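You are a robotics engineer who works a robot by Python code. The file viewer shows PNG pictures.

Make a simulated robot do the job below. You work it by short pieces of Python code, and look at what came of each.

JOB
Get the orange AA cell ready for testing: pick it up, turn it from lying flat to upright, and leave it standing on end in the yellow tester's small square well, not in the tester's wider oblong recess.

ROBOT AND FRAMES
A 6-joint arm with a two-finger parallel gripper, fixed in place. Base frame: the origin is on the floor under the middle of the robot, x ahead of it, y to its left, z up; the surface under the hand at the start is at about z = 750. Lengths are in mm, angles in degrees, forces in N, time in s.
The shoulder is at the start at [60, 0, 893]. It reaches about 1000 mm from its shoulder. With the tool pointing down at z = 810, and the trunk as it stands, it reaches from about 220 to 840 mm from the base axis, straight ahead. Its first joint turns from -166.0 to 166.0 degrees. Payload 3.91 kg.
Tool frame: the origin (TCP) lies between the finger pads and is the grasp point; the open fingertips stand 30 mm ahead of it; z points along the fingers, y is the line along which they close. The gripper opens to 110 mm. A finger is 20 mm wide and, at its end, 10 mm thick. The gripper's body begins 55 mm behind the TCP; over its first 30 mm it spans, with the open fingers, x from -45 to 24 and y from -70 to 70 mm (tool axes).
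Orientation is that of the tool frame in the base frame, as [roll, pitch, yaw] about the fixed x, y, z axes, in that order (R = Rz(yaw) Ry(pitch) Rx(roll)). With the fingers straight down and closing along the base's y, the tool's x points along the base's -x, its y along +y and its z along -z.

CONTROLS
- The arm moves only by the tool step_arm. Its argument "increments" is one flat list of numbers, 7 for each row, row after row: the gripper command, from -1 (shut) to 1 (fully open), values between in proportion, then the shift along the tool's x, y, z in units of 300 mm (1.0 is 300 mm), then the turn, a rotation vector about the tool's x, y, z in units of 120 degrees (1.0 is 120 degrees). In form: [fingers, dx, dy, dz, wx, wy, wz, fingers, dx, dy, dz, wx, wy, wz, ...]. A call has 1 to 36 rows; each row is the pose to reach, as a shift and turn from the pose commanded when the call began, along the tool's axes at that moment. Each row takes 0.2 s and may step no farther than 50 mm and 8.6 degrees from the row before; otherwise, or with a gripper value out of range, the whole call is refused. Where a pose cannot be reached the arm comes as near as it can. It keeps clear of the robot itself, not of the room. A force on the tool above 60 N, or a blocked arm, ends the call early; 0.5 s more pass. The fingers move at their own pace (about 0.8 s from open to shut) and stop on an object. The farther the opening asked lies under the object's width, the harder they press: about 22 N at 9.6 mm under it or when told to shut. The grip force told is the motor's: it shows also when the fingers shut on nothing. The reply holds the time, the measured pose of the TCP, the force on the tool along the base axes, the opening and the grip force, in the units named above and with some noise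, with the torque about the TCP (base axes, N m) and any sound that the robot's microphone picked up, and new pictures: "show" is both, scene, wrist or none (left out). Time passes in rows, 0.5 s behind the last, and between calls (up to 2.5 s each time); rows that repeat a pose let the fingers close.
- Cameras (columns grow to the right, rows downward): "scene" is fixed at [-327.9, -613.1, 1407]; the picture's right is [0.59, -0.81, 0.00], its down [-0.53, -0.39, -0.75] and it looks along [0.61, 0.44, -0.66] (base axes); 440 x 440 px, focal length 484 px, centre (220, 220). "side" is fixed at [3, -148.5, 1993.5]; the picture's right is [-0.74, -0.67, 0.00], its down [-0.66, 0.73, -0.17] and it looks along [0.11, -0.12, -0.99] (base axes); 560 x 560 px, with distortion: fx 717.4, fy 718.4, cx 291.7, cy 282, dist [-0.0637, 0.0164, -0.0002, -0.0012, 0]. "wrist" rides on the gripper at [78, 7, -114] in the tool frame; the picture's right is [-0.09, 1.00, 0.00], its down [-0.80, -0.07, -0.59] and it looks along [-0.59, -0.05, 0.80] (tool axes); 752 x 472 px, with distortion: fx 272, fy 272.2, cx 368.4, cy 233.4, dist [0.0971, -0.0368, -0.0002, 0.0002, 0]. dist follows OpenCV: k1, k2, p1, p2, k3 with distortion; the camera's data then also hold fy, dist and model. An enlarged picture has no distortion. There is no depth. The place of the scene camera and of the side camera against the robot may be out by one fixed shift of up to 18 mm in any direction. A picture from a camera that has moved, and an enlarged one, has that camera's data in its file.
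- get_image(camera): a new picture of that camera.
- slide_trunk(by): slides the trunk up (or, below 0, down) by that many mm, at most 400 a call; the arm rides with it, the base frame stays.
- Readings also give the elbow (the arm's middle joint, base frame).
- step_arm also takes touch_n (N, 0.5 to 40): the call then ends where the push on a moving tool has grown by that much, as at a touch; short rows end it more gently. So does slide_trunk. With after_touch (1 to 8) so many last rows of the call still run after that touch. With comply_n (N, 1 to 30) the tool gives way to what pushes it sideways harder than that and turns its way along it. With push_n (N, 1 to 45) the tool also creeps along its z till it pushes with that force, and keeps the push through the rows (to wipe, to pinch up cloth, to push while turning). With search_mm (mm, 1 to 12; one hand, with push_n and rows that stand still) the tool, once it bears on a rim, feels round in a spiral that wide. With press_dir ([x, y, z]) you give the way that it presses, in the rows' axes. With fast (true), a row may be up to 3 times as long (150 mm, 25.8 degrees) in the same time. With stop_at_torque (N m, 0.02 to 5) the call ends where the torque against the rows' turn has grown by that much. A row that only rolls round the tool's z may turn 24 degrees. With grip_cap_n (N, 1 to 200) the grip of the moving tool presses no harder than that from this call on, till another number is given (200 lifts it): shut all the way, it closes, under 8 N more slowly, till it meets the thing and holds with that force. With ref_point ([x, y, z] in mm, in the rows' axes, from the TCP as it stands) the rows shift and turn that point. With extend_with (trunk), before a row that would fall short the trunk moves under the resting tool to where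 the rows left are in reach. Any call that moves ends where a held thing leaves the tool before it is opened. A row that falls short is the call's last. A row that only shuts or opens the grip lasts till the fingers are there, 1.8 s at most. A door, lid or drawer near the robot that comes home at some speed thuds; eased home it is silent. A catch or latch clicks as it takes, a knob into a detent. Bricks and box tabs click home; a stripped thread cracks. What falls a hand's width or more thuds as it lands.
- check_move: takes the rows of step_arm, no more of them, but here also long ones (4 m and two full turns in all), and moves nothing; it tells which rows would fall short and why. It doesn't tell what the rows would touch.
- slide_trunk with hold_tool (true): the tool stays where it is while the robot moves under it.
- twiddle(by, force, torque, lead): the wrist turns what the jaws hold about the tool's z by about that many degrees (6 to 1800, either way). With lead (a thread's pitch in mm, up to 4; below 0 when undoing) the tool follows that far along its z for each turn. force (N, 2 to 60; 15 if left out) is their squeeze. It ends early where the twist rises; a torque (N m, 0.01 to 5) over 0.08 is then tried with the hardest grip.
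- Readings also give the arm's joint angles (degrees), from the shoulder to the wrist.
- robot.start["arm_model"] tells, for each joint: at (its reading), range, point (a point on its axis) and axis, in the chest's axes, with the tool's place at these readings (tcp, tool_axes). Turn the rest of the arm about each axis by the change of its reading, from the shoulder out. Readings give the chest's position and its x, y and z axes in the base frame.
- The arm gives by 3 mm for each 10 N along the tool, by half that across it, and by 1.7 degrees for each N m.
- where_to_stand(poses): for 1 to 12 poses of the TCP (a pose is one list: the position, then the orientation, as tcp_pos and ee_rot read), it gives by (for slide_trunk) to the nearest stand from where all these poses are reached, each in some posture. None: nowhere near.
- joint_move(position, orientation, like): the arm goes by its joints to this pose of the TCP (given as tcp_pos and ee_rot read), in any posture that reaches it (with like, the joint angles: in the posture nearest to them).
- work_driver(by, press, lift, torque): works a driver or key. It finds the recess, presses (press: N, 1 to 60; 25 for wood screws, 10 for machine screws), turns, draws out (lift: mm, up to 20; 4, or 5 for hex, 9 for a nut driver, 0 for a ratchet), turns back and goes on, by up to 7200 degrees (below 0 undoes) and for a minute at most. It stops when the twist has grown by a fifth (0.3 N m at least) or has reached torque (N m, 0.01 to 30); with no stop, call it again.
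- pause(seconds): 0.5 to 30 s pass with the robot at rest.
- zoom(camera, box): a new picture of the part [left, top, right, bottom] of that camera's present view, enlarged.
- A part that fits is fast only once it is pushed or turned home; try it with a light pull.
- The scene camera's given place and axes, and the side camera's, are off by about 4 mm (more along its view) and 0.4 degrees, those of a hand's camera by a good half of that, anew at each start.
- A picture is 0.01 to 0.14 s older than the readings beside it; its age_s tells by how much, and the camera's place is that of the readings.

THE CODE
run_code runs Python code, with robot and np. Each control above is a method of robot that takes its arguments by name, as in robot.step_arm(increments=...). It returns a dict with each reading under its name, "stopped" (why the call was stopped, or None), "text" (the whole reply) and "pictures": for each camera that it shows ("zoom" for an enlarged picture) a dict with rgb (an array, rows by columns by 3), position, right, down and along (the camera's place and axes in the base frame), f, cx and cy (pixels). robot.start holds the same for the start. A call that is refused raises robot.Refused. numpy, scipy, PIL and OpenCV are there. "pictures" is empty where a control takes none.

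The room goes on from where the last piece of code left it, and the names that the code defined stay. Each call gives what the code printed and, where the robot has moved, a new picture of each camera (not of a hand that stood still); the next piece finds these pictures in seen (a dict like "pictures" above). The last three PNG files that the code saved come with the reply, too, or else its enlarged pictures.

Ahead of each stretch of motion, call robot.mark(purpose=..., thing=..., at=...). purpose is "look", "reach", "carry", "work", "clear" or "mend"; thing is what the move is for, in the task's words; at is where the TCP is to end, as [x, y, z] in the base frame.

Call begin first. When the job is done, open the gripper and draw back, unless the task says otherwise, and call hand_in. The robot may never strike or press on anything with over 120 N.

Request:
begin()

```text
The code runs in /workdir/runs/start0.
t: 0.0
tcp_pos: [194.2, -353.3, 1054.3]
ee_rot: [-179.9, 0.0, 180.0]
wrist_force: [-0.6, -0.8, -0.5]
ft_torque: [0.01, -0.01, 0.05]
grip_width: 109.9
grasp_force: 0.0
joint angles: [59.2, 8.3, 0.0, 84.2, 0.0, 87.5, -59.2]
elbow: [65.1, -11.6, 1325.0]
trunk travel left (down, up): [-308.0, 232.0]
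chest position: [0.3, -0.8, 892.9]
chest axes: [[1.0, 0.0, 0.0001], [0.0, 1.0, 0.0008], [-0.0001, -0.0008, 1.0]]
at 0 s; pictures: scene, wrist, side
```

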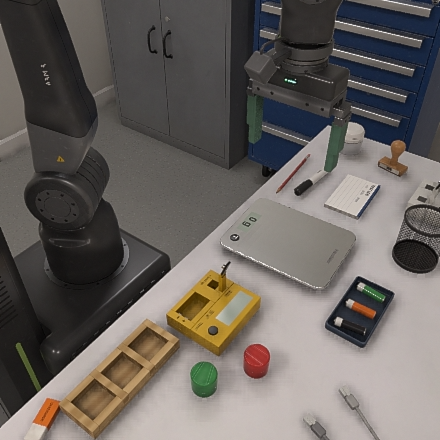

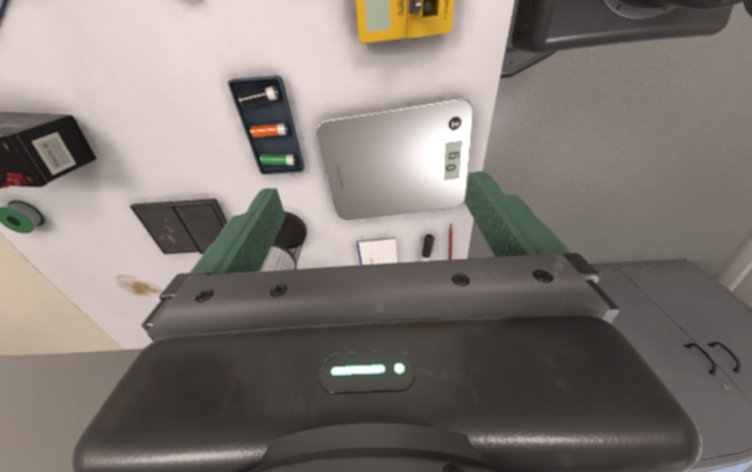

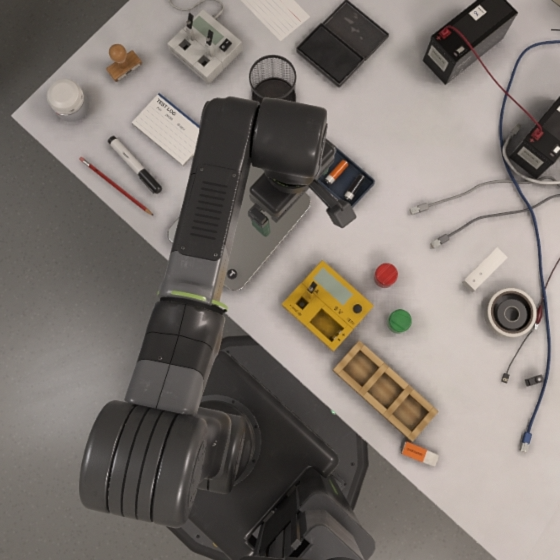

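```python
from PIL import Image
print(robot.start.keys())
print(robot.start["arm_model"])
for k,v in robot.start["pictures"].items():
    print(k, {a:b for a,b in v.items() if a!='rgb'})
z1=robot.zoom(camera="scene", box=[155,250,275,370])
z2=robot.zoom(camera="side", box=[275,255,380,360])
z3=robot.zoom(camera="scene", box=[315,265,405,355])
for z in (z1,z2,z3):
    print(z['text']); print({a:b for a,b in z['pictures']['zoom'].items() if a!='rgb'}, z['pictures']['zoom']['rgb'].shape)
```

```text
dict_keys(['stopped', 'text', 't', 'tcp_pos', 'ee_rot', 'wrist_force', 'ft_torque', 'grip_width', 'grasp_force', 'joint angles', 'elbow', 'trunk travel left (down, up)', 'chest position', 'chest axes', 'pictures', 'arm_model'])
{'at': [59.2, 8.3, 0.0, 84.22, 0.0, 87.48, -59.2], 'range': [[-164.0, 164.0], [-84.0, 118.0], [0.0, 0.0], [2.0, 152.0], [-164.0, 164.0], [-115.0, 115.0], [-172.0, 172.0]], 'point': [[60.1, 0.6, -179.9], [60.1, 0.7, 0.1], [69.7, -15.2, 127.8], [66.6, -9.7, 432.8], [124.4, -106.7, 377.9], [193.7, -350.1, 367.3], [193.7, -350.2, 297.3]], 'axis': [[-0.0001, -0.0008, -1.0], [0.859, 0.512, -0.0005], [0.0, 0.0, 0.0], [0.859, 0.512, -0.0005], [0.5115, -0.8582, -0.0433], [0.859, 0.512, -0.0006], [-0.0002, -0.0008, -1.0]], 'slides': [False, False, False, False, False, False, False], 'tcp': [193.7, -350.3, 162.3], 'tool_axes': [[-1.0, 0.0001, 0.0002], [0.0001, 1.0, -0.0008], [-0.0002, -0.0008, -1.0]]}
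scene {'position': array([-327.9, -613.1, 1407. ]), 'right': array([ 0.5861, -0.8102,  0.    ]), 'down': array([-0.5349, -0.3869, -0.7511]), 'along': array([ 0.6086,  0.4403, -0.6601]), 'f': 483.7, 'cx': 220.0, 'cy': 220.0, 'age_s': 0.045}
wrist {'position': array([ 116.4, -345.1, 1167.9]), 'right': array([0.088 , 0.9961, 0.0023]), 'down': array([ 0.8009, -0.0721,  0.5944]), 'along': array([ 0.5922, -0.0504, -0.8042]), 'f': 272.0, 'cx': 368.4, 'cy': 233.4, 'fy': 272.2, 'dist': array([ 0.0971, -0.0368, -0.0002,  0.0002,  0.    ]), 'model': 'radial', 'age_s': 0.026}
side {'position': array([   3. , -148.5, 1993.5]), 'right': array([-0.742 , -0.6704,  0.    ]), 'down': array([-0.6608,  0.7315, -0.1683]), 'along': array([ 0.1128, -0.1249, -0.9857]), 'f': 717.4, 'cx': 291.7, 'cy': 282.0, 'fy': 718.4, 'dist': array([-0.0637,  0.0164, -0.0002, -0.0012,  0.    ]), 'model': 'radial', 'age_s': 0.042}
3.67 times; it has an f, cx and cy of its own
{'position': array([-327.9, -613.1, 1407. ]), 'right': array([ 0.5861, -0.8102,  0.    ]), 'down': array([-0.5349, -0.3869, -0.7511]), 'along': array([ 0.6086,  0.4403, -0.6601]), 'f': 1773.6, 'cx': 238.3, 'cy': -110.0, 'age_s': 0.045} (440, 440, 3)
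5.32 times; it has an f, cx and cy of its own
{'position': array([   3. , -148.5, 1993.5]), 'right': array([-0.742 , -0.6704,  0.    ]), 'down': array([-0.6608,  0.7315, -0.1683]), 'along': array([ 0.1128, -0.1249, -0.9857]), 'f': 3818.9, 'cx': 88.6, 'cy': 144.0, 'age_s': 0.042} (560, 560, 3)
4.89 times; it has an f, cx and cy of its own
{'position': array([-327.9, -613.1, 1407. ]), 'right': array([ 0.5861, -0.8102,  0.    ]), 'down': array([-0.5349, -0.3869, -0.7511]), 'along': array([ 0.6086,  0.4403, -0.6601]), 'f': 2364.8, 'cx': -464.4, 'cy': -220.0, 'age_s': 0.045} (440, 440, 3)
at 0 s; pictures: 002_zoom.png, 003_zoom.png, 004_zoom.png
```

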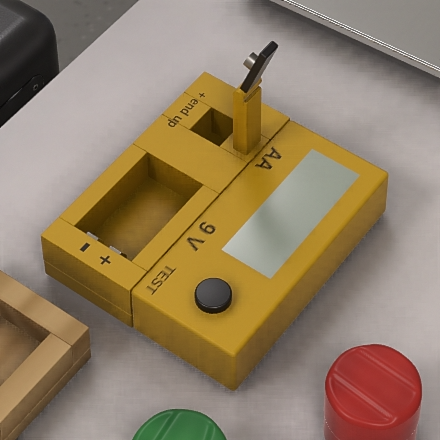

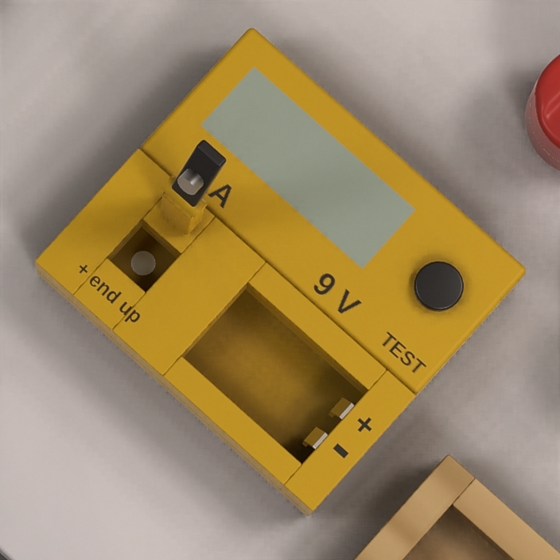

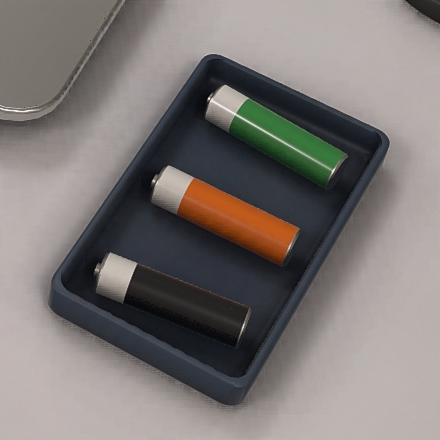

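```python
Z={}
def zm(name,cam,box):
    z=robot.zoom(camera=cam, box=box); p=z['pictures']['zoom']; Z[name]=p
    print(name, z['text'], p['rgb'].shape, p['f'],p['cx'],p['cy'])
    return p
Z['sc_t']=z1['pictures']['zoom'];Z['si_t']=z2['pictures']['zoom'];Z['sc_c']=z3['pictures']['zoom']
zm('si_c','side',[300,130,394,224])
zm('wr_c','wrist',[205,65,325,185])
zm('wr_t','wrist',[345,0,465,75])
```

```text
si_c 5.92 times; it has an f, cx and cy of its own (560, 560, 3) 4249.3 -49.2 903.0
wr_c 4.06 times; it has an f, cx and cy of its own (472, 752, 3) 1103.9 783.0 661.6
wr_t 6.48 times; it has an f, cx and cy of its own (472, 752, 3) 1761.9 147.7 1450.1
at 0 s; pictures: 005_zoom.png, 006_zoom.png, 007_zoom.png
```

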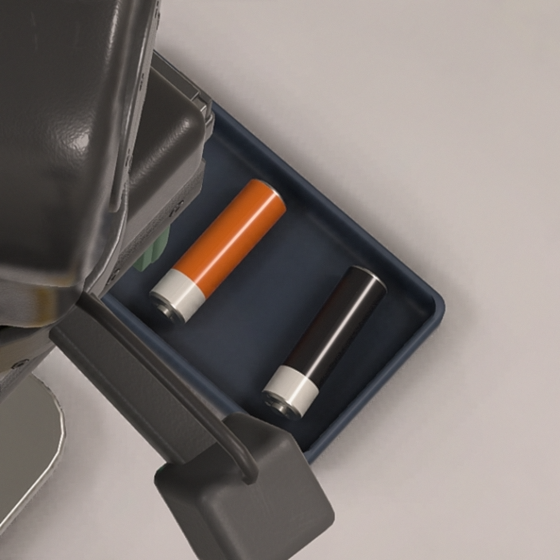

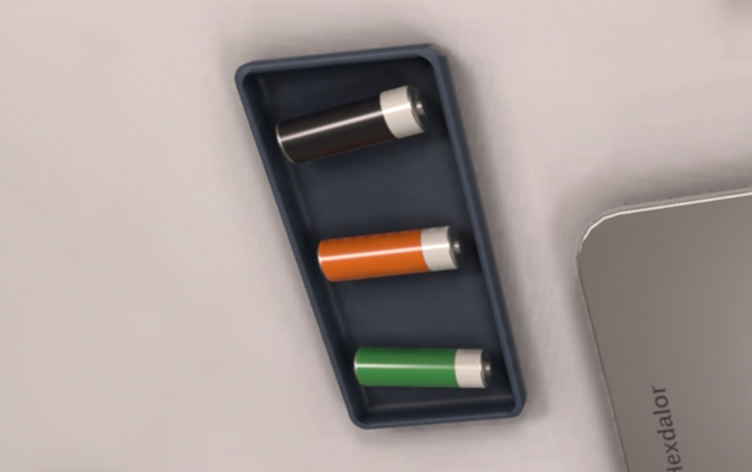

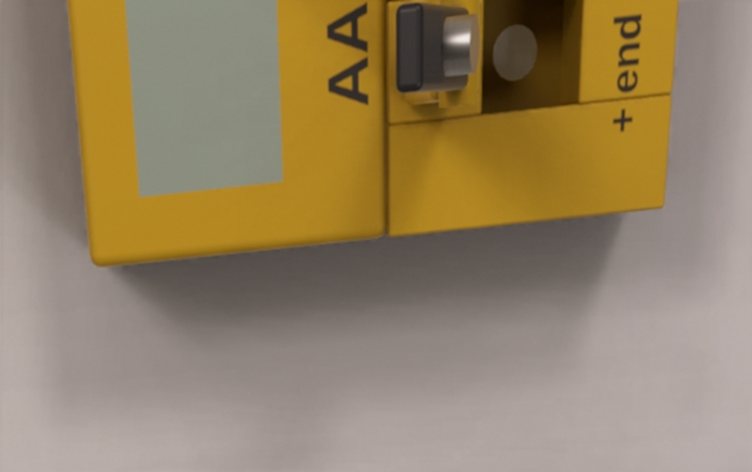

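```python
import cv2
from scipy.spatial.transform import Rotation as Rot
from scipy.optimize import least_squares
np.set_printoptions(precision=2,suppress=True)
def Rc(p): return np.array([p['right'],p['down'],p['along']]).T
def ray(p,u,v):
    if 'dist' in p:
        K=np.array([[p['f'],0,p['cx']],[0,p.get('fy',p['f']),p['cy']],[0,0,1]])
        x,y=cv2.undistortPoints(np.array([[[u,v]]],float),K,np.array(p['dist']))[0,0]
    else:
        x,y=(u-p['cx'])/p['f'],(v-p['cy'])/p.get('fy',p['f'])
    d=Rc(p)@np.array([x,y,1.]); return np.array(p['position'],float),d/np.linalg.norm(d)
def proj(p,X):
    c=Rc(p).T@(np.array(X,float)-p['position'])
    if 'dist' in p:
        K=np.array([[p['f'],0,p['cx']],[0,p.get('fy',p['f']),p['cy']],[0,0,1]])
        return cv2.projectPoints(c.reshape(1,3),np.zeros(3),np.zeros(3),K,np.array(p['dist']))[0].ravel()
    return np.array([p['cx']+p['f']*c[0]/c[2],p['cy']+p.get('fy',p['f'])*c[1]/c[2]])
def onz(p,u,v,z):
    o,d=ray(p,u,v); return o+d*(z-o[2])/d[2]
def tri(obs):
    A=np.zeros((3,3));b=np.zeros(3);rs=[]
    for p,u,v in obs:
        o,d=ray(p,u,v);M=np.eye(3)-np.outer(d,d);A+=M;b+=M@o;rs.append((o,M))
    X=np.linalg.solve(A,b); return X,np.array([np.linalg.norm(M@(X-o)) for o,M in rs])
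def crop(p,box,s,name,step=10):
    im=p['rgb'][box[1]:box[3],box[0]:box[2]]
    im=cv2.resize(im,None,fx=s,fy=s,interpolation=cv2.INTER_CUBIC).copy()
    for u in range((box[0]//step+1)*step,box[2],step):
        x=int((u-box[0]+.5)*s); cv2.line(im,(x,0),(x,8),(0,255,255),1)
        if u%(2*step)==0: cv2.putText(im,str(u),(x-12,20),0,0.35,(0,255,255),1)
    for v in range((box[1]//step+1)*step,box[3],step):
        y=int((v-box[1]+.5)*s); cv2.line(im,(0,y),(8,y),(0,255,255),1)
        if v%(2*step)==0: cv2.putText(im,str(v),(10,y+4),0,0.35,(0,255,255),1)
    Image.fromarray(im).save(name)
pts={
 'tc_far_disp':{'sc_t':(388,171),'si_t':(252,28),'wr_t':(93,265)},
 'tc_far_well':{'sc_t':(205,71),'si_t':(36,262),'wr_t':(664,208)},
 'tc_near_well':{'sc_t':(41,232),'si_t':(311,511)},
 'tc_near_disp':{'sc_t':(234,357),'si_t':(526,271)},
 'well_a':{'sc_t':(190,127),'si_t':(143,292)},
 'well_b':{'sc_t':(211,107),'si_t':(107,259),'wr_t':(579,103)},
 'disp1':{'sc_t':(311,149),'si_t':(203,124),'wr_t':(283,182)},
 'disp2':{'sc_t':(360,176),'si_t':(255,67),'wr_t':(139,196)},
 'disp3':{'sc_t':(269,278),'si_t':(415,210)},
 'disp4':{'sc_t':(221,247),'si_t':(363,268)},
 'plus':{'sc_c':(154,183),'si_c':(165,312),'wr_c':(459,247)},
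 'plusB':{'sc_c':(98,270),'si_c':(281,407),'wr_c':(422,108)},
}
for k,o in pts.items():
    X,r=tri([(Z[c],*uv) for c,uv in o.items() if not c.startswith('wr')])
    s=f"{k} {X} {r}"
    if len(o)==3:
        X2,r2=tri([(Z[c],*uv) for c,uv in o.items()])
        c=[c for c in o if c.startswith('wr')][0]
        s+=f" | all {X2} {r2} | wr at z {onz(Z[c],*o[c],X[2])}"
    print(s)
crop(Z['sc_t'],(160,20,320,180),5,'a.png')
crop(Z['si_t'],(80,120,280,320),4,'b.png')
```

```text
tc_far_disp [ 127.92 -365.38  786.8 ] [0.71 0.71] | all [ 130.68 -361.74  782.87] [2.59 4.73 6.45] | wr at z [ 132.47 -355.49  786.8 ]
tc_far_well [ 128.54 -262.4   786.81] [0.81 0.81] | all [ 130.58 -259.26  786.1 ] [2.82 3.67 5.83] | wr at z [ 133.04 -253.98  786.81]
tc_near_well [  10.77 -261.64  786.96] [0.57 0.57]
tc_near_disp [  10.54 -365.37  783.57] [0.57 0.57]
well_a [  96.59 -277.91  786.93] [0.56 0.56]
well_b [ 112.28 -278.2   786.55] [0.64 0.64] | all [ 114.45 -274.93  785.14] [2.56 3.89 5.85] | wr at z [ 116.82 -269.76  786.55]
disp1 [ 118.26 -330.85  787.47] [0.15 0.15] | all [ 121.01 -327.05  784.34] [2.26 4.87 6.66] | wr at z [ 123.36 -321.02  787.47]
disp2 [ 118.72 -356.52  786.09] [0.63 0.63] | all [ 121.33 -352.74  782.41] [2.67 4.77 6.65] | wr at z [ 123.15 -346.34  786.09]
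disp3 [  49.56 -355.74  786.4 ] [0.29 0.29]
disp4 [  49.54 -330.36  788.14] [0.4 0.4]
plus [ 216.5  -480.82  766.91] [0.42 0.42] | all [ 220.69 -477.69  759.51] [2.83 5.67 7.08] | wr at z [ 219.98 -468.22  766.91]
plusB [ 171.02 -481.66  767.89] [0.34 0.34] | all [ 175.11 -478.44  759.63] [2.89 5.99 7.32] | wr at z [ 175.07 -468.39  767.89]
at 0 s; pictures: a.png, b.png
```

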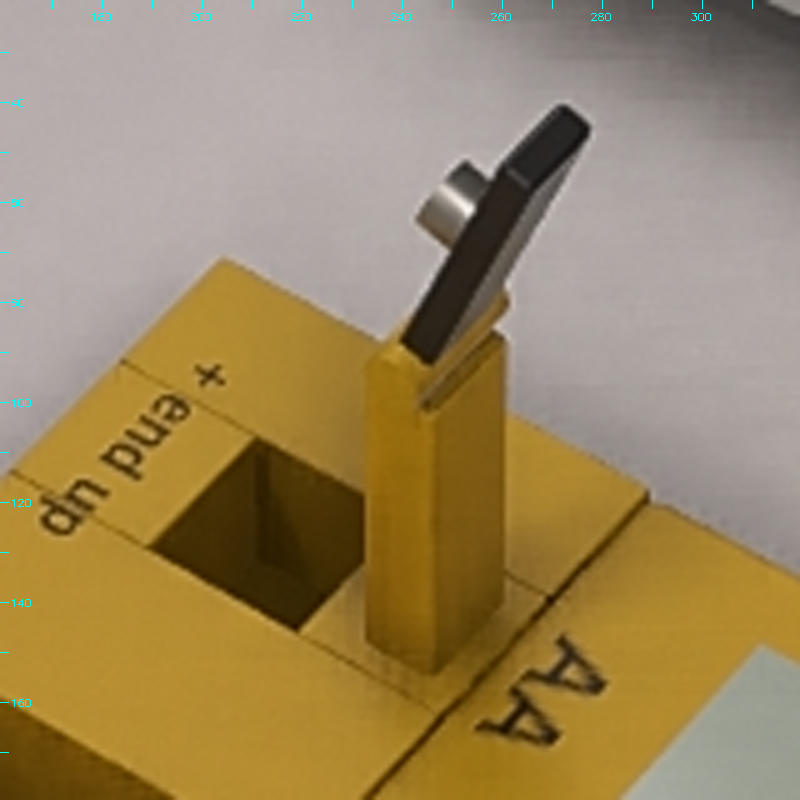

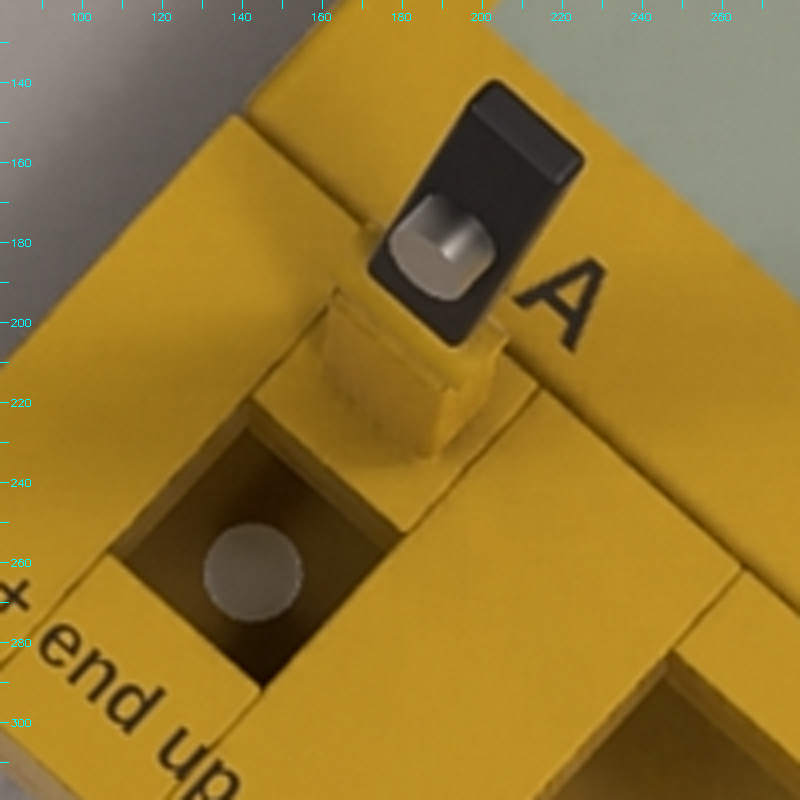

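```python
zm('sc_f','scene',[235,70,355,190])
zm('si_f','side',[235,150,335,250])
st=robot.start
def pose(r): return np.array(r['tcp_pos'],float),Rot.from_euler('xyz',r['ee_rot'],degrees=True).as_matrix()
P,R=pose(st)
def draw(p,Xs,name,s=2,col=(255,0,0)):
    im=cv2.resize(p['rgb'],None,fx=s,fy=s,interpolation=cv2.INTER_CUBIC).copy()
    for X in Xs:
        u,v=proj(p,X); cv2.circle(im,(int(u*s),int(v*s)),2,col,-1)
    Image.fromarray(im).save(name)
Xs=[P+R@np.array([x,y,30]) for x in(-10,10) for y in(-65,-55,55,65)]
draw(Z['sc_f'],Xs,'a.png');draw(Z['si_f'],Xs,'b.png');draw(st['pictures']['wrist'],Xs,'c.png')
```

```text
sc_f 3.67 times; it has an f, cx and cy of its own (440, 440, 3) 1773.6 -55.0 550.0
si_f 5.58 times; it has an f, cx and cy of its own (560, 560, 3) 4005.7 317.2 737.9
at 0 s; pictures: a.png, b.png, c.png
```

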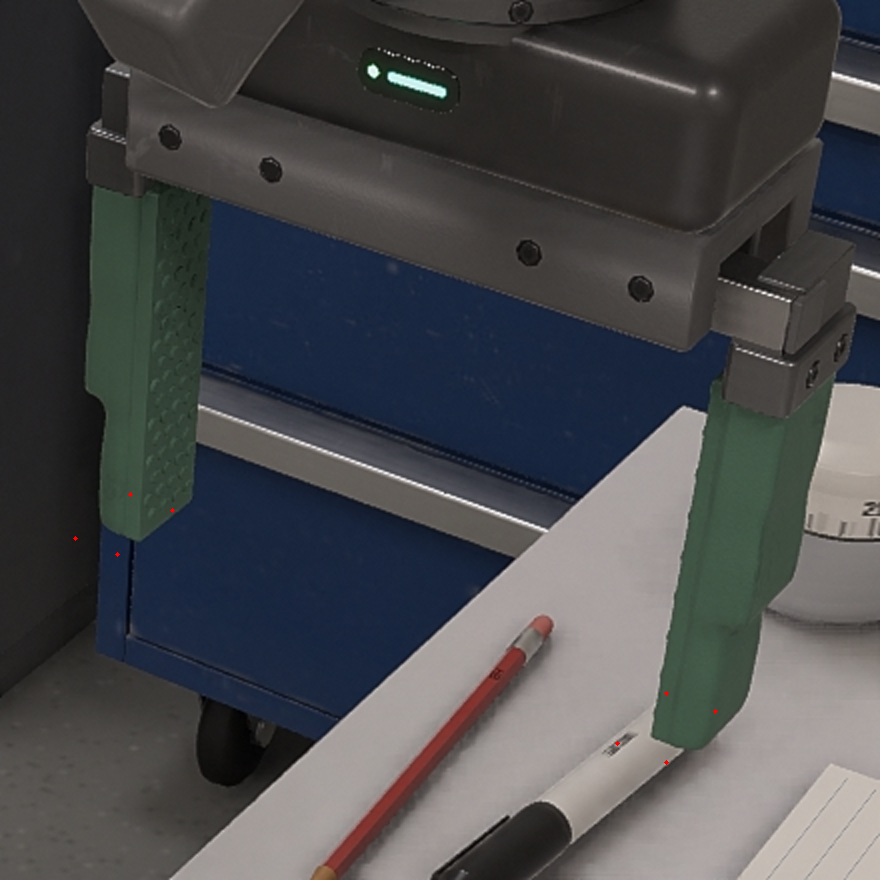

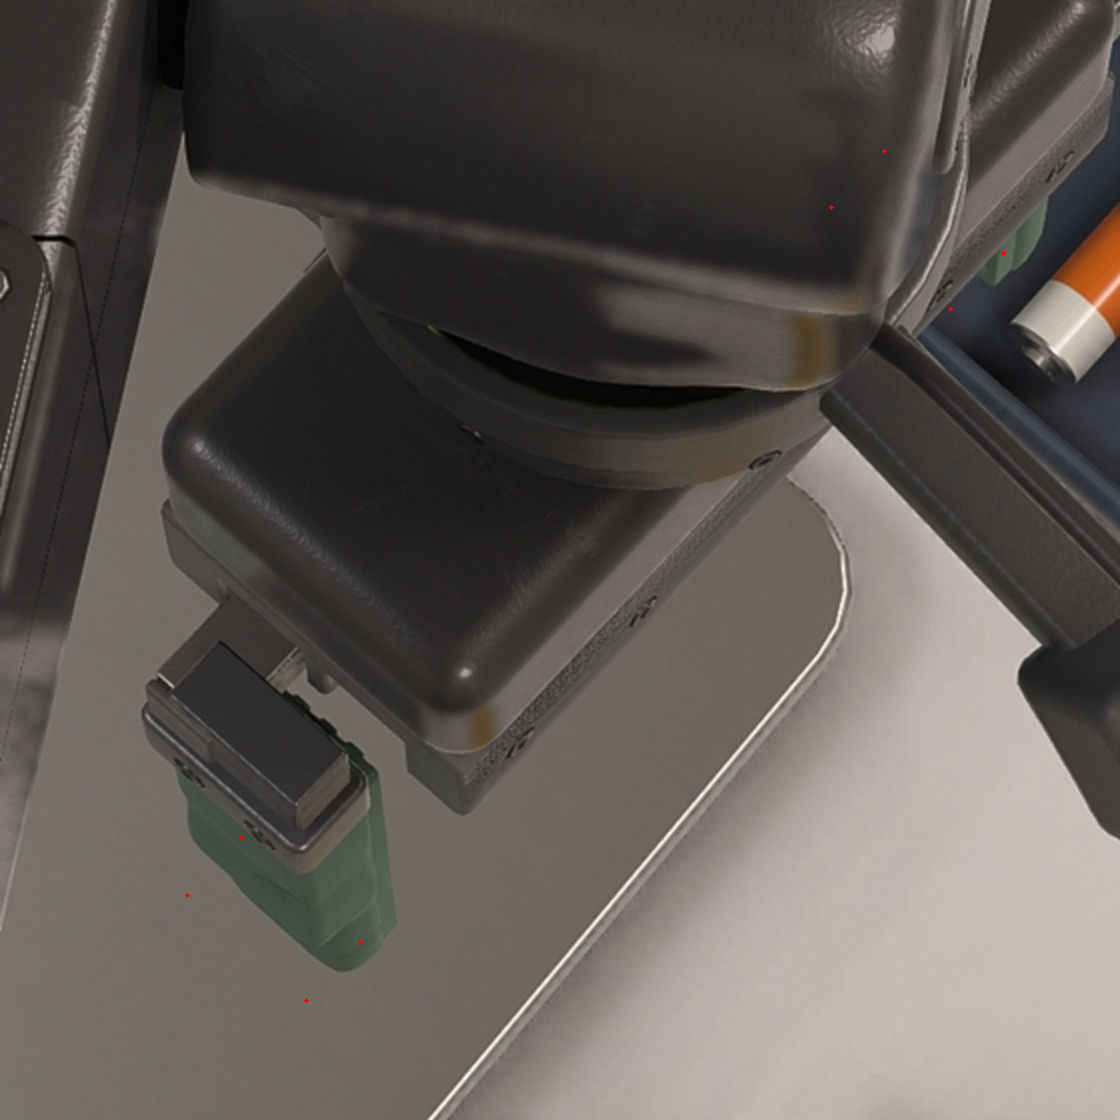

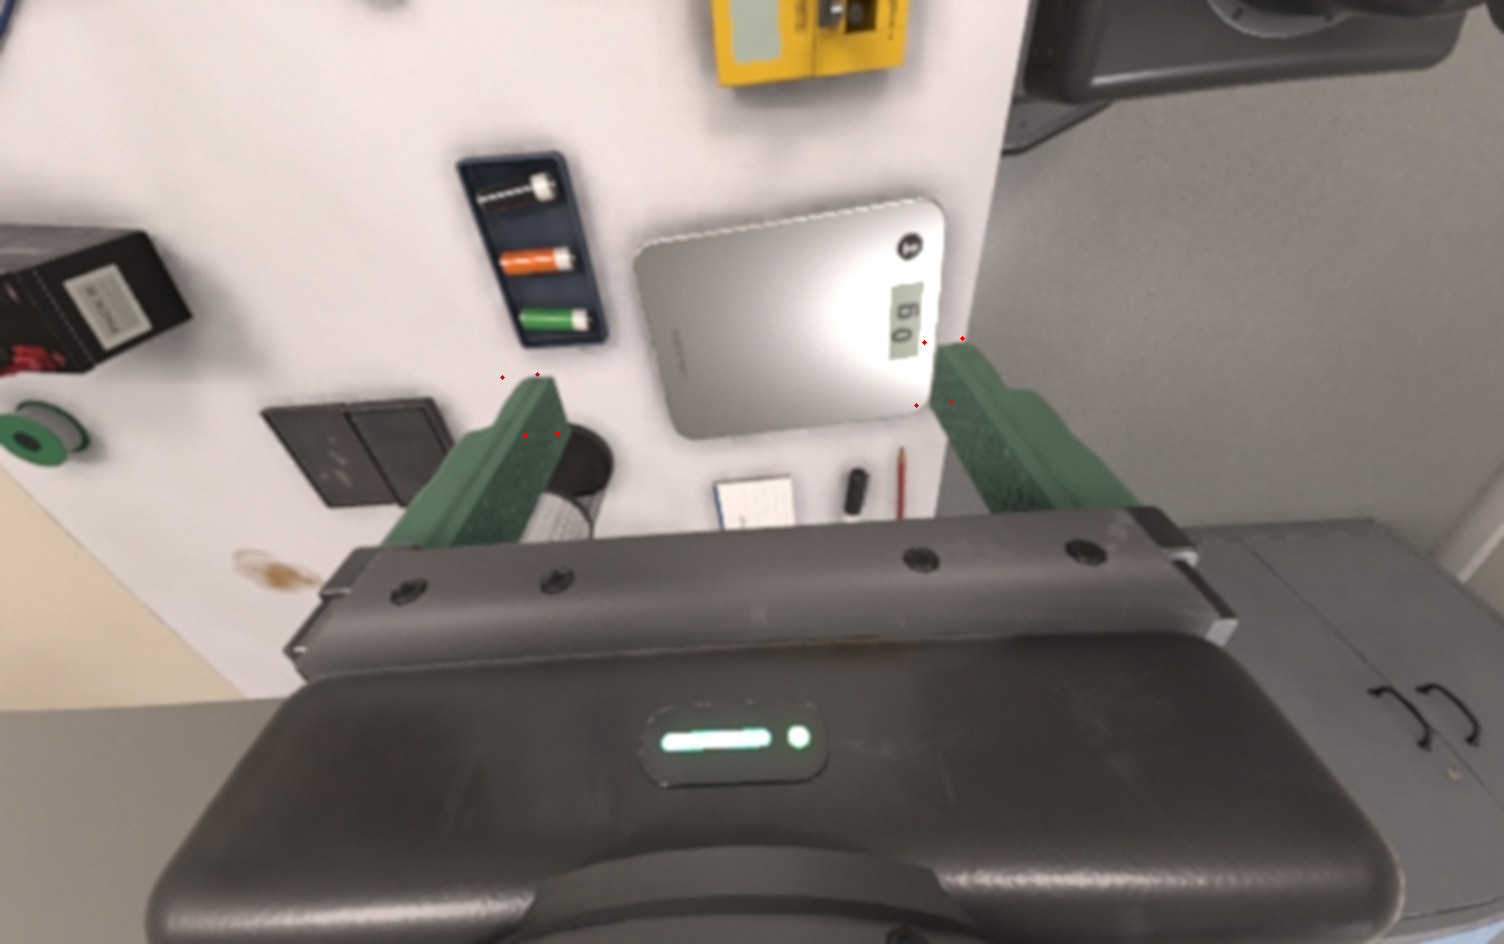

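```python
zm('wr_fl','wrist',[180,170,340,310])
zm('wr_fr','wrist',[420,155,580,300])
crop(Z['wr_fl'],(180,0,580,472),2,'a.png',step=20)
crop(Z['wr_fr'],(200,0,600,472),2,'b.png',step=20)
crop(Z['sc_f'],(30,40,430,400),3,'c.png',step=10)
```

```text
wr_fl 3.40 times; it has an f, cx and cy of its own (472, 752, 3) 924.1 732.7 213.7
wr_fr 3.29 times; it has an f, cx and cy of its own (472, 752, 3) 894.9 -41.8 254.7
at 0 s; pictures: a.png, b.png, c.png
```

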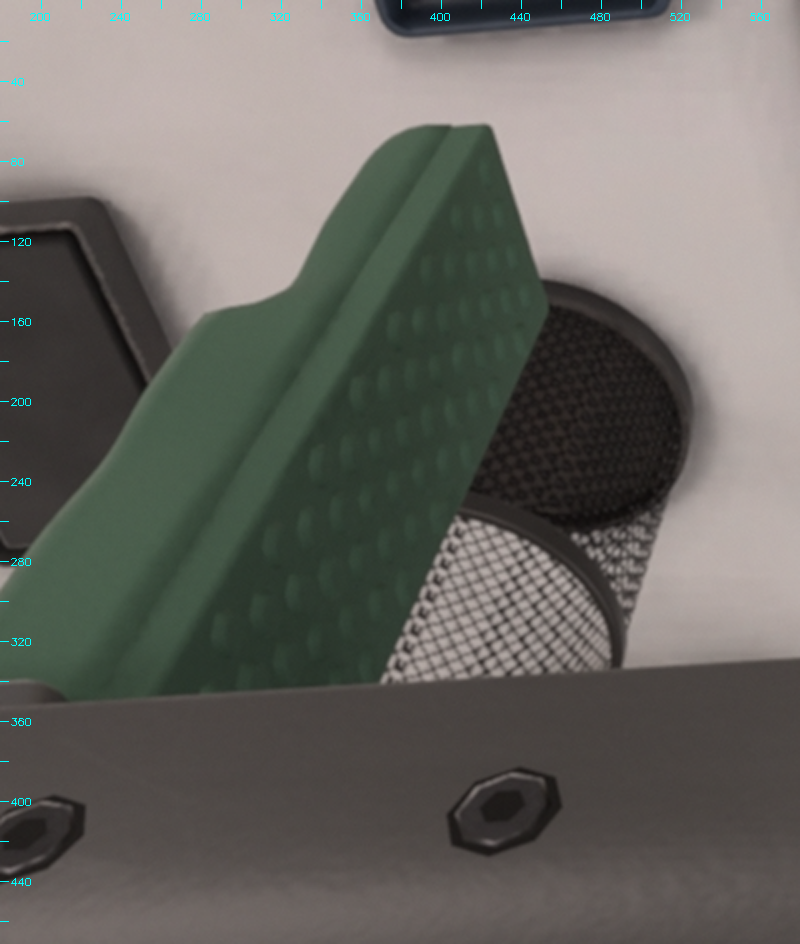

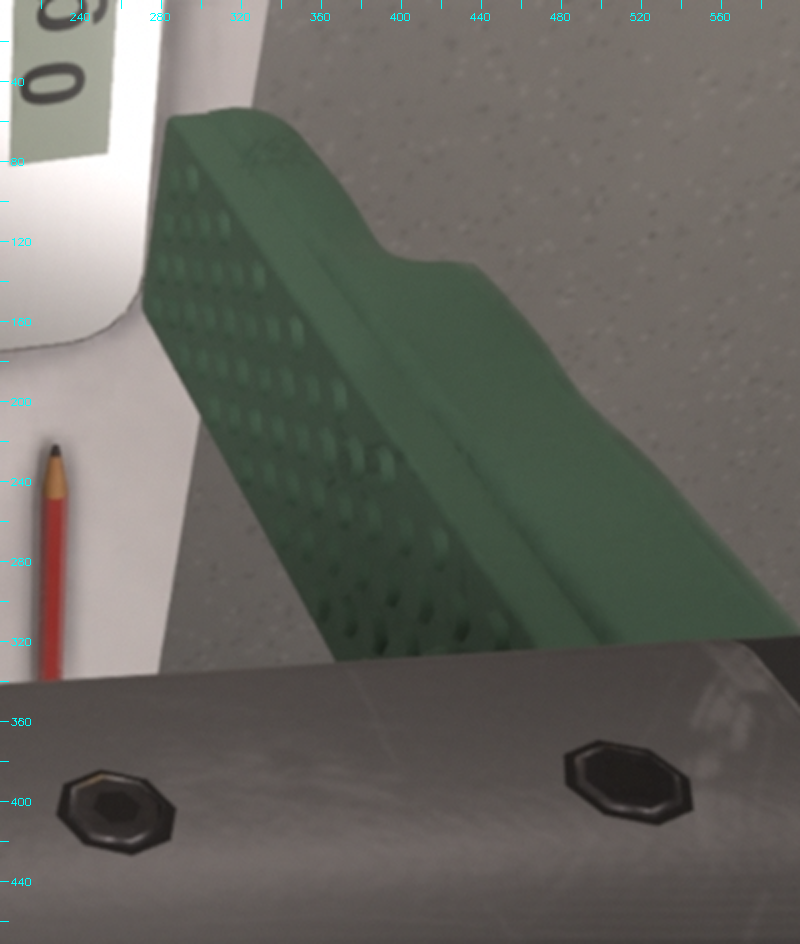

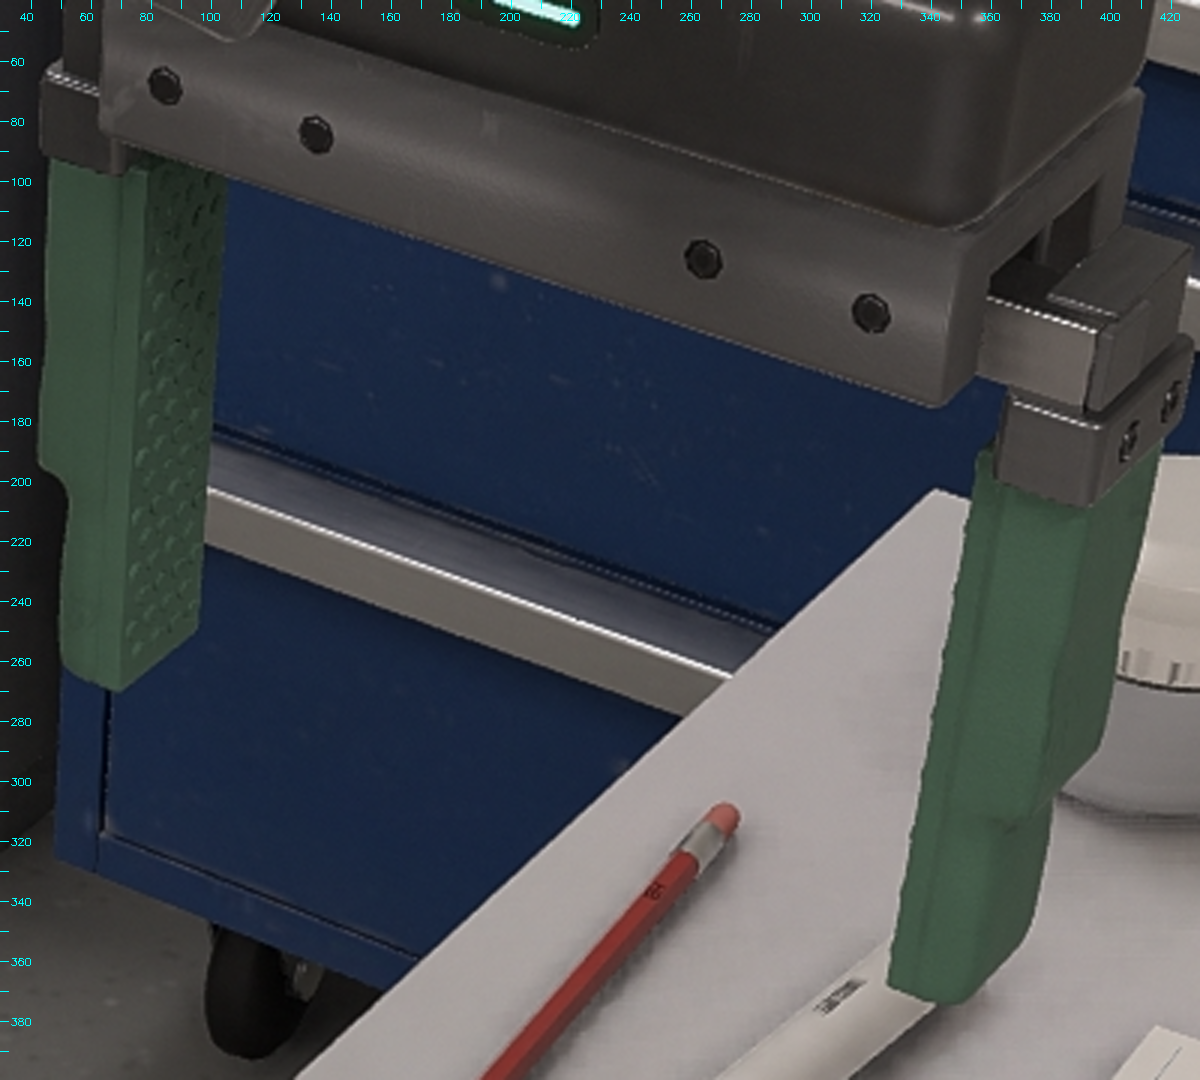

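```python
zm('sc_s','scene',[210,140,390,320])
zm('si_s','side',[110,120,290,300])
zm('wr_s','wrist',[300,90,500,275])
for n,f in (('sc_s','a.png'),('si_s','b.png'),('wr_s','c.png')):
    h,w=Z[n]['rgb'].shape[:2]; crop(Z[n],(0,0,w,h),2,f,step=20)
```

```text
sc_s 2.44 times; it has an f, cx and cy of its own (440, 440, 3) 1182.4 24.4 195.6
si_s 3.09 times; it has an f, cx and cy of its own (560, 560, 3) 2218.9 565.1 503.8
wr_s 2.60 times; it has an f, cx and cy of its own (472, 752, 3) 707.8 296.8 363.7
at 0 s; pictures: a.png, b.png, c.png
```

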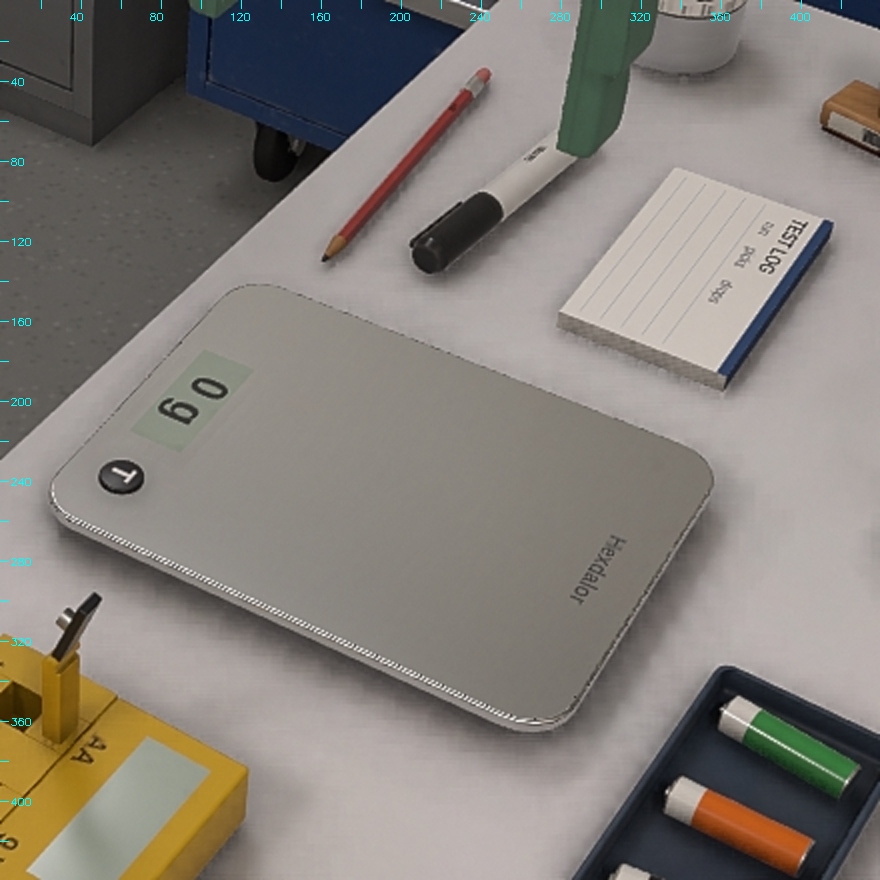

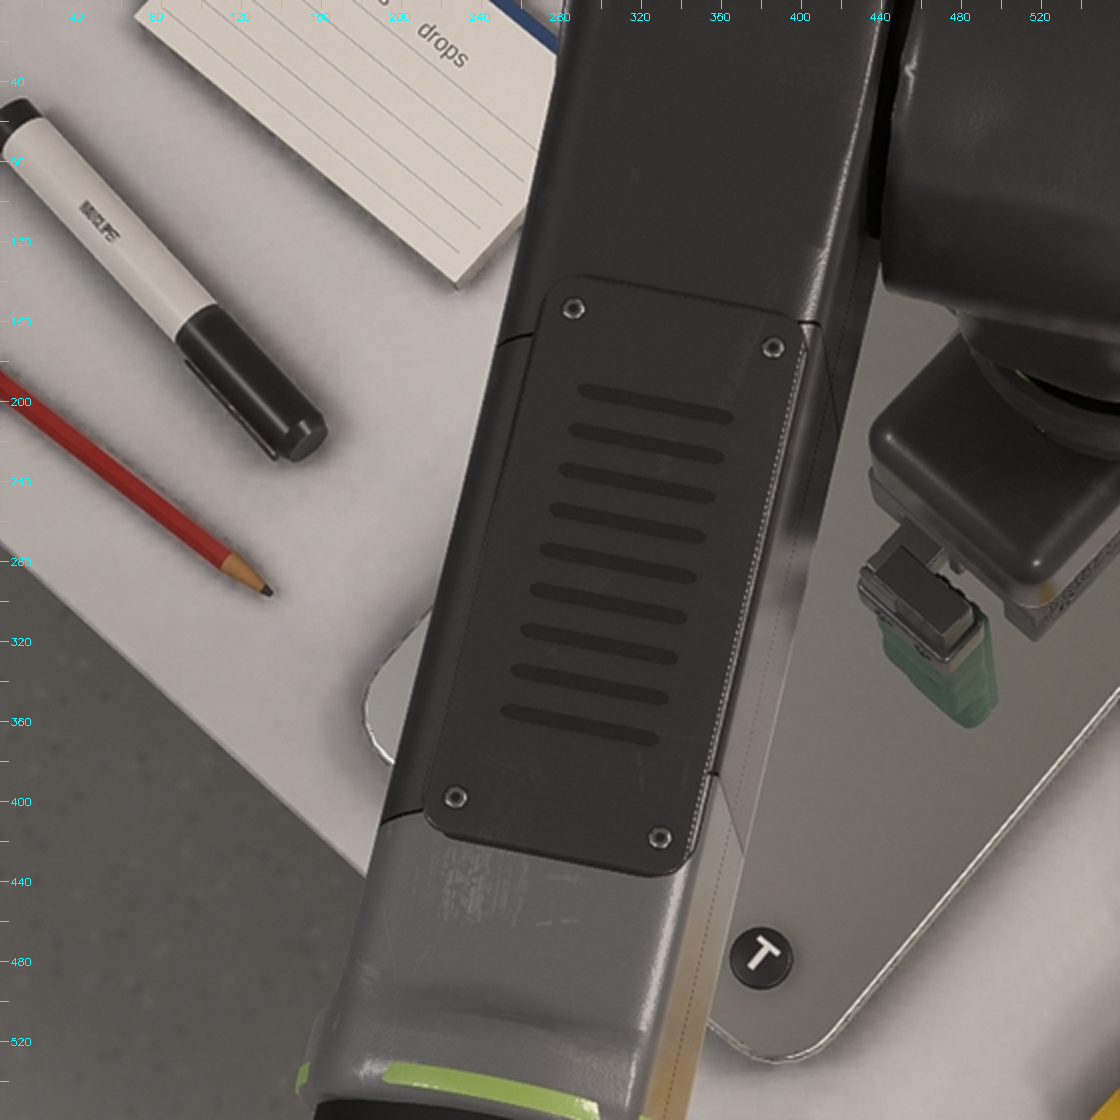

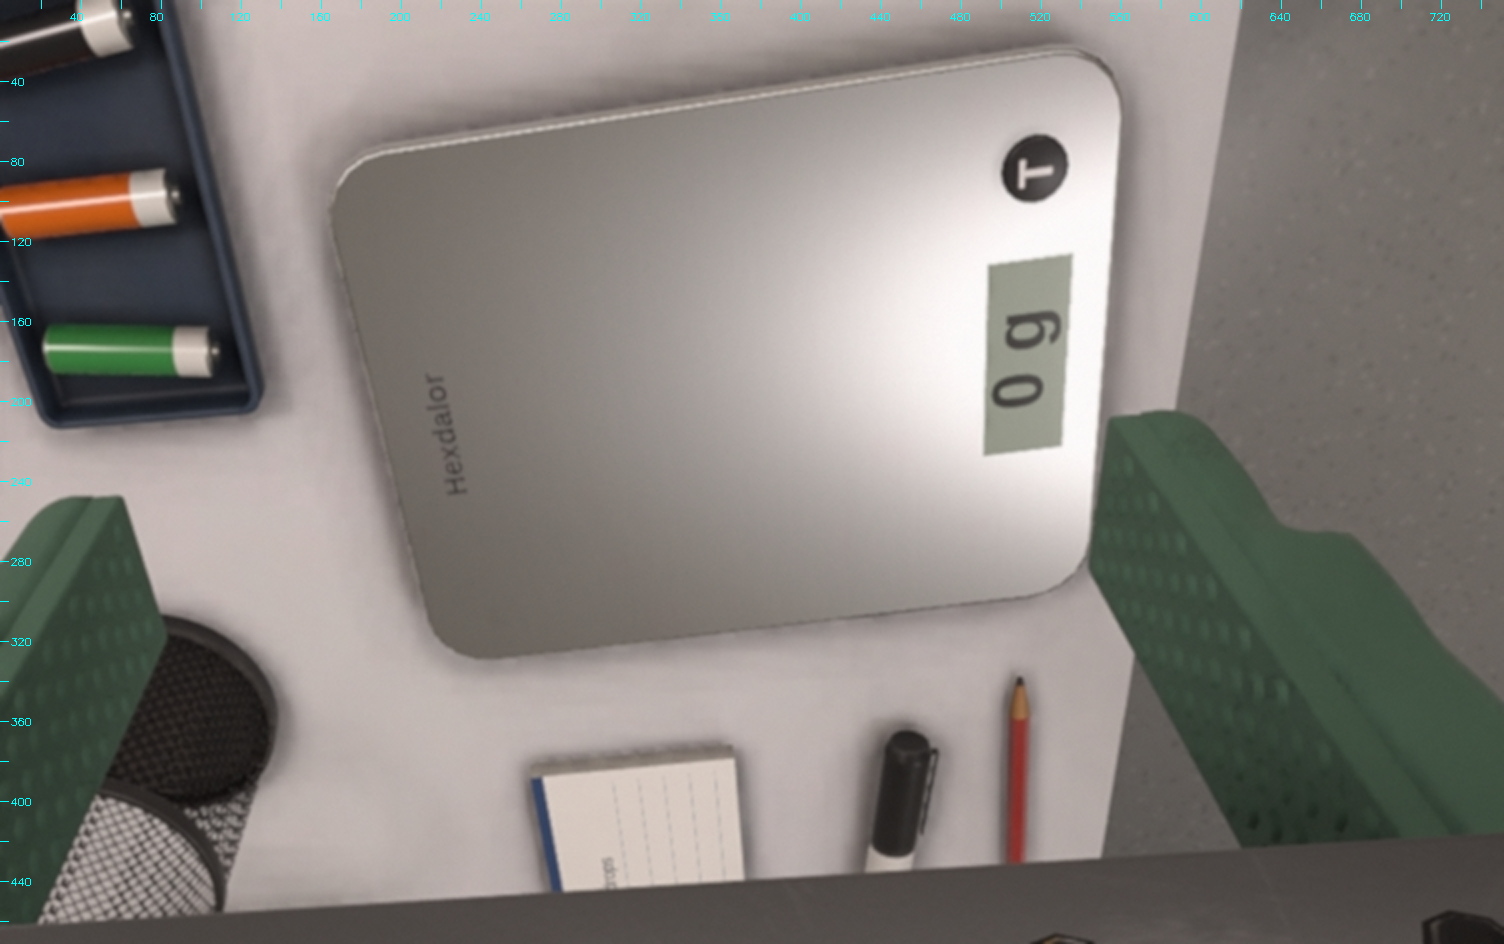

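```python
CAM={'sc':'scene','si':'side','wr':'wrist'}
POSE={k:(P,R) for k in Z}   # hand pose for each picture
pts={
 'tc_far_well':{'sc_t':(205,71.4),'si_t':(36,262),'wr_t':(664,208)},
 'tc_near_well':{'sc_t':(41,232),'si_t':(311,511)},
 'tc_far_mid':{'sc_t':(289.6,118.6),'si_t':(138.7,148),'wr_t':(389,236)},
 'well_a':{'sc_t':(189.8,129.4),'si_t':(145.5,292.2)},
 'well_b':{'sc_t':(211.2,107.2),'si_t':(106.8,257.5),'wr_t':(579,103)},
 'well_c':{'si_t':(142.5,218.7),'wr_t':(482,113)},
 'well_d':{'sc_t':(220,146.4),'si_t':(181.5,253.2)},
 'seam1':{'sc_t':(184,92),'wr_t':(671,95)},
 'disp1':{'sc_t':(311.4,148.6),'si_t':(203,124),'wr_t':(283,182)},
 'disp2':{'sc_t':(360,176),'si_t':(255,67),'wr_t':(139,196)},
 'disp3':{'sc_t':(269,278),'si_t':(415,210)},
 'plus':{'sc_c':(154,183),'si_c':(165,312),'wr_c':(459,247)},
 'plusB':{'sc_c':(98,270),'si_c':(281,407),'wr_c':(422,108)},
 'T':{'sc_s':(60.7,238),'si_s':(380.7,478.5),'wr_s':(517.5,84)},
 'pencil':{'sc_s':(162,130.2),'si_s':(135.5,297.5),'wr_s':(509.7,339)},
 'pad':{'sc_s':(279.5,155.5),'si_s':(228,141),'wr_s':(367,379)},
 'sd1':{'sc_s':(103,175.3),'wr_s':(531,223)},
 'sd2':{'sc_s':(127,185),'wr_s':(491.7,228)},
 'sd3':{'sc_s':(89.5,226),'wr_s':(494,132.7)},
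 'sd4':{'sc_s':(65,215.5),'wr_s':(536.7,126.7)},
}
# hand points: (picture, kind, sx, sy, uv)
hand=[('wr_fl','tip',1,-1,(425.5,62.5)),('wr_fl','tip',-1,-1,(455,154)),('wr_fl','s1',0,-1,(432,405)),('wr_fl','s2',0,-1,(194,417.5)),
('wr_fr','tip',1,1,(284,58.5)),('wr_fr','tip',-1,1,(270.5,154)),('wr_fr','s1',0,1,(258,405.5)),('wr_fr','s2',0,1,(514,391)),
('sc_f','tip',1,1,(70,270.7)),('sc_f','tip',-1,1,(96,250)),('sc_f','tip',1,-1,(325.7,368.7)),
('sc_f','s2',0,1,(85,68.7)),('sc_f','s1',0,1,(135.3,84.7)),('sc_f','s1',0,-1,(264.3,126.3)),('sc_f','s2',0,-1,(320.3,144.3)),
('si_f','tip',1,1,(199,462)),('si_f','tip',1,-1,(497,143)),('si_f','s2',0,1,(259.5,372)),('si_f','s1',0,1,(321.5,305)),('si_f','s1',0,-1,(470.5,146.5)),('si_f','s2',0,-1,(530,82.5))]
GW={k:109.9 for k in Z}
def corr(name,x,p=None,PR=None):
    p=dict(Z[name] if p is None else p); c=name[:2]
    if c=='sc': dt=x[0:3]+x[3:6]; dr=x[6:9]
    elif c=='si': dt=x[0:3]+x[9:12]; dr=x[12:15]
    else:
        dt=Rc(p)@x[15:18]; dr=x[18:21]
    M=Rc(p)@Rot.from_rotvec(np.radians(dr)).as_matrix()
    p['position']=p['position']+dt; p['right'],p['down'],p['along']=M.T
    return p
def BA():
    names=list(pts)
    X0=np.concatenate([tri([(Z[c],*uv) for c,uv in pts[k].items()])[0] for k in names])
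    x0=np.concatenate([np.zeros(21),[9,30,22,-55,25,46],X0])
    def res(x):
        C={k:corr(k,x) for k in Z}; r=[]
        for i,k in enumerate(names):
            for c,uv in pts[k].items(): r+=list((proj(C[c],x[27+3*i:30+3*i])-uv)/1.0)
        w,tz,sx,sz,y1,y2=x[21:27]
        for c,kind,a,b,uv in hand:
            q={'tip':[a*w,b*GW[c]/2,tz],'s1':[sx,b*y1,sz],'s2':[sx,b*y2,sz]}[kind]
            Pp,Rr=POSE[c]; r+=list((proj(C[c],Pp+Rr@q)-uv)/1.5)
        r+=list(x[0:3]/9)+list(x[3:6]/3)+list(x[6:9]/.3)+list(x[9:12]/3)+list(x[12:15]/.3)+list(x[15:18]/2)+list(x[18:21]/.25)+[(tz-30)/.5]
        return np.array(r)
    s=least_squares(res,x0,loss='soft_l1'); x=s.x
    print('cost',s.cost,len(s.fun),'max',np.abs(s.fun).max()); print(x[:27].reshape(-1,3))
    return x,{k:x[27+3*i:30+3*i] for i,k in enumerate(names)}
xb,W=BA()
for k,v in W.items(): print(k,v)
C={k:corr(k,xb) for k in Z}
def T(**o):
    X,r=tri([(C[c],*uv) for c,uv in o.items()]); return X,r
print('contact bottom',T(si_t=(143.2,263),wr_t=(515,52)))
print('post base corner',T(sc_t=(233.2,148),si_t=(188,234)))
print('post top corner',T(sc_t=(233,93),si_t=(191,217)))
print('arm top',T(sc_t=(262,54),si_t=(220,165)),T(sc_t=(272.5,41),si_t=(197,145)))
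print('contact',T(sc_t=(248,57.5),si_t=(187,185),wr_t=(474,44)))
crop(Z['sc_c'],(30,30,410,420),3,'a.png');crop(Z['si_c'],(90,90,460,470),3,'b.png');crop(Z['wr_c'],(220,30,540,440),3,'c.png')
```

```text
cost 12.15901732806897 164 max 1.4402080973944138
[[  4.5    5.26  -8.64]
 [  1.26   2.34   0.8 ]
 [ -0.08   0.02  -0.34]
 [ -0.73  -1.5   -1.67]
 [  0.04   0.01  -0.08]
 [ -2.88   0.13  -1.13]
 [  0.03  -0.34  -0.26]
 [  9.5   30.03  22.83]
 [-62.49  24.92  45.4 ]]
tc_far_well [ 131.94 -258.31  781.27]
tc_near_well [  14.54 -257.93  781.68]
tc_far_mid [ 131.86 -307.46  781.11]
well_a [  99.35 -274.43  781.22]
well_b [ 115.58 -274.42  781.75]
well_c [ 115.49 -291.29  782.39]
well_d [  99.3  -291.45  781.2 ]
seam1 [ 115.82 -258.47  781.37]
disp1 [ 122.12 -326.42  782.64]
disp2 [ 121.98 -352.06  781.76]
disp3 [  53.36 -351.5   781.81]
plus [ 219.65 -475.44  763.55]
plusB [ 174.54 -476.25  764.1 ]
T [ 230.9  -240.71  772.28]
pencil [ 409.09 -225.15  757.38]
pad [ 431.96 -326.74  763.29]
sd1 [ 314.28 -224.54  770.66]
sd2 [ 314.87 -248.11  771.79]
sd3 [ 256.09 -251.14  771.95]
sd4 [ 255.13 -227.72  771.17]
contact bottom (array([ 107.35, -282.91,  764.39]), array([0.2, 0.2]))
post base corner (array([ 101.7 , -297.27,  782.04]), array([0.07, 0.07]))
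post top corner (array([ 101.62, -297.13,  818.86]), array([0.1, 0.1]))
arm top (array([ 103.29, -310.74,  850.71]), array([0.13, 0.13])) (array([ 112.2 , -310.33,  851.  ]), array([0.24, 0.24]))
contact (array([ 107.34, -300.96,  839.02]), array([0.15, 0.2 , 0.07]))
at 0 s; pictures: a.png, b.png, c.png
```

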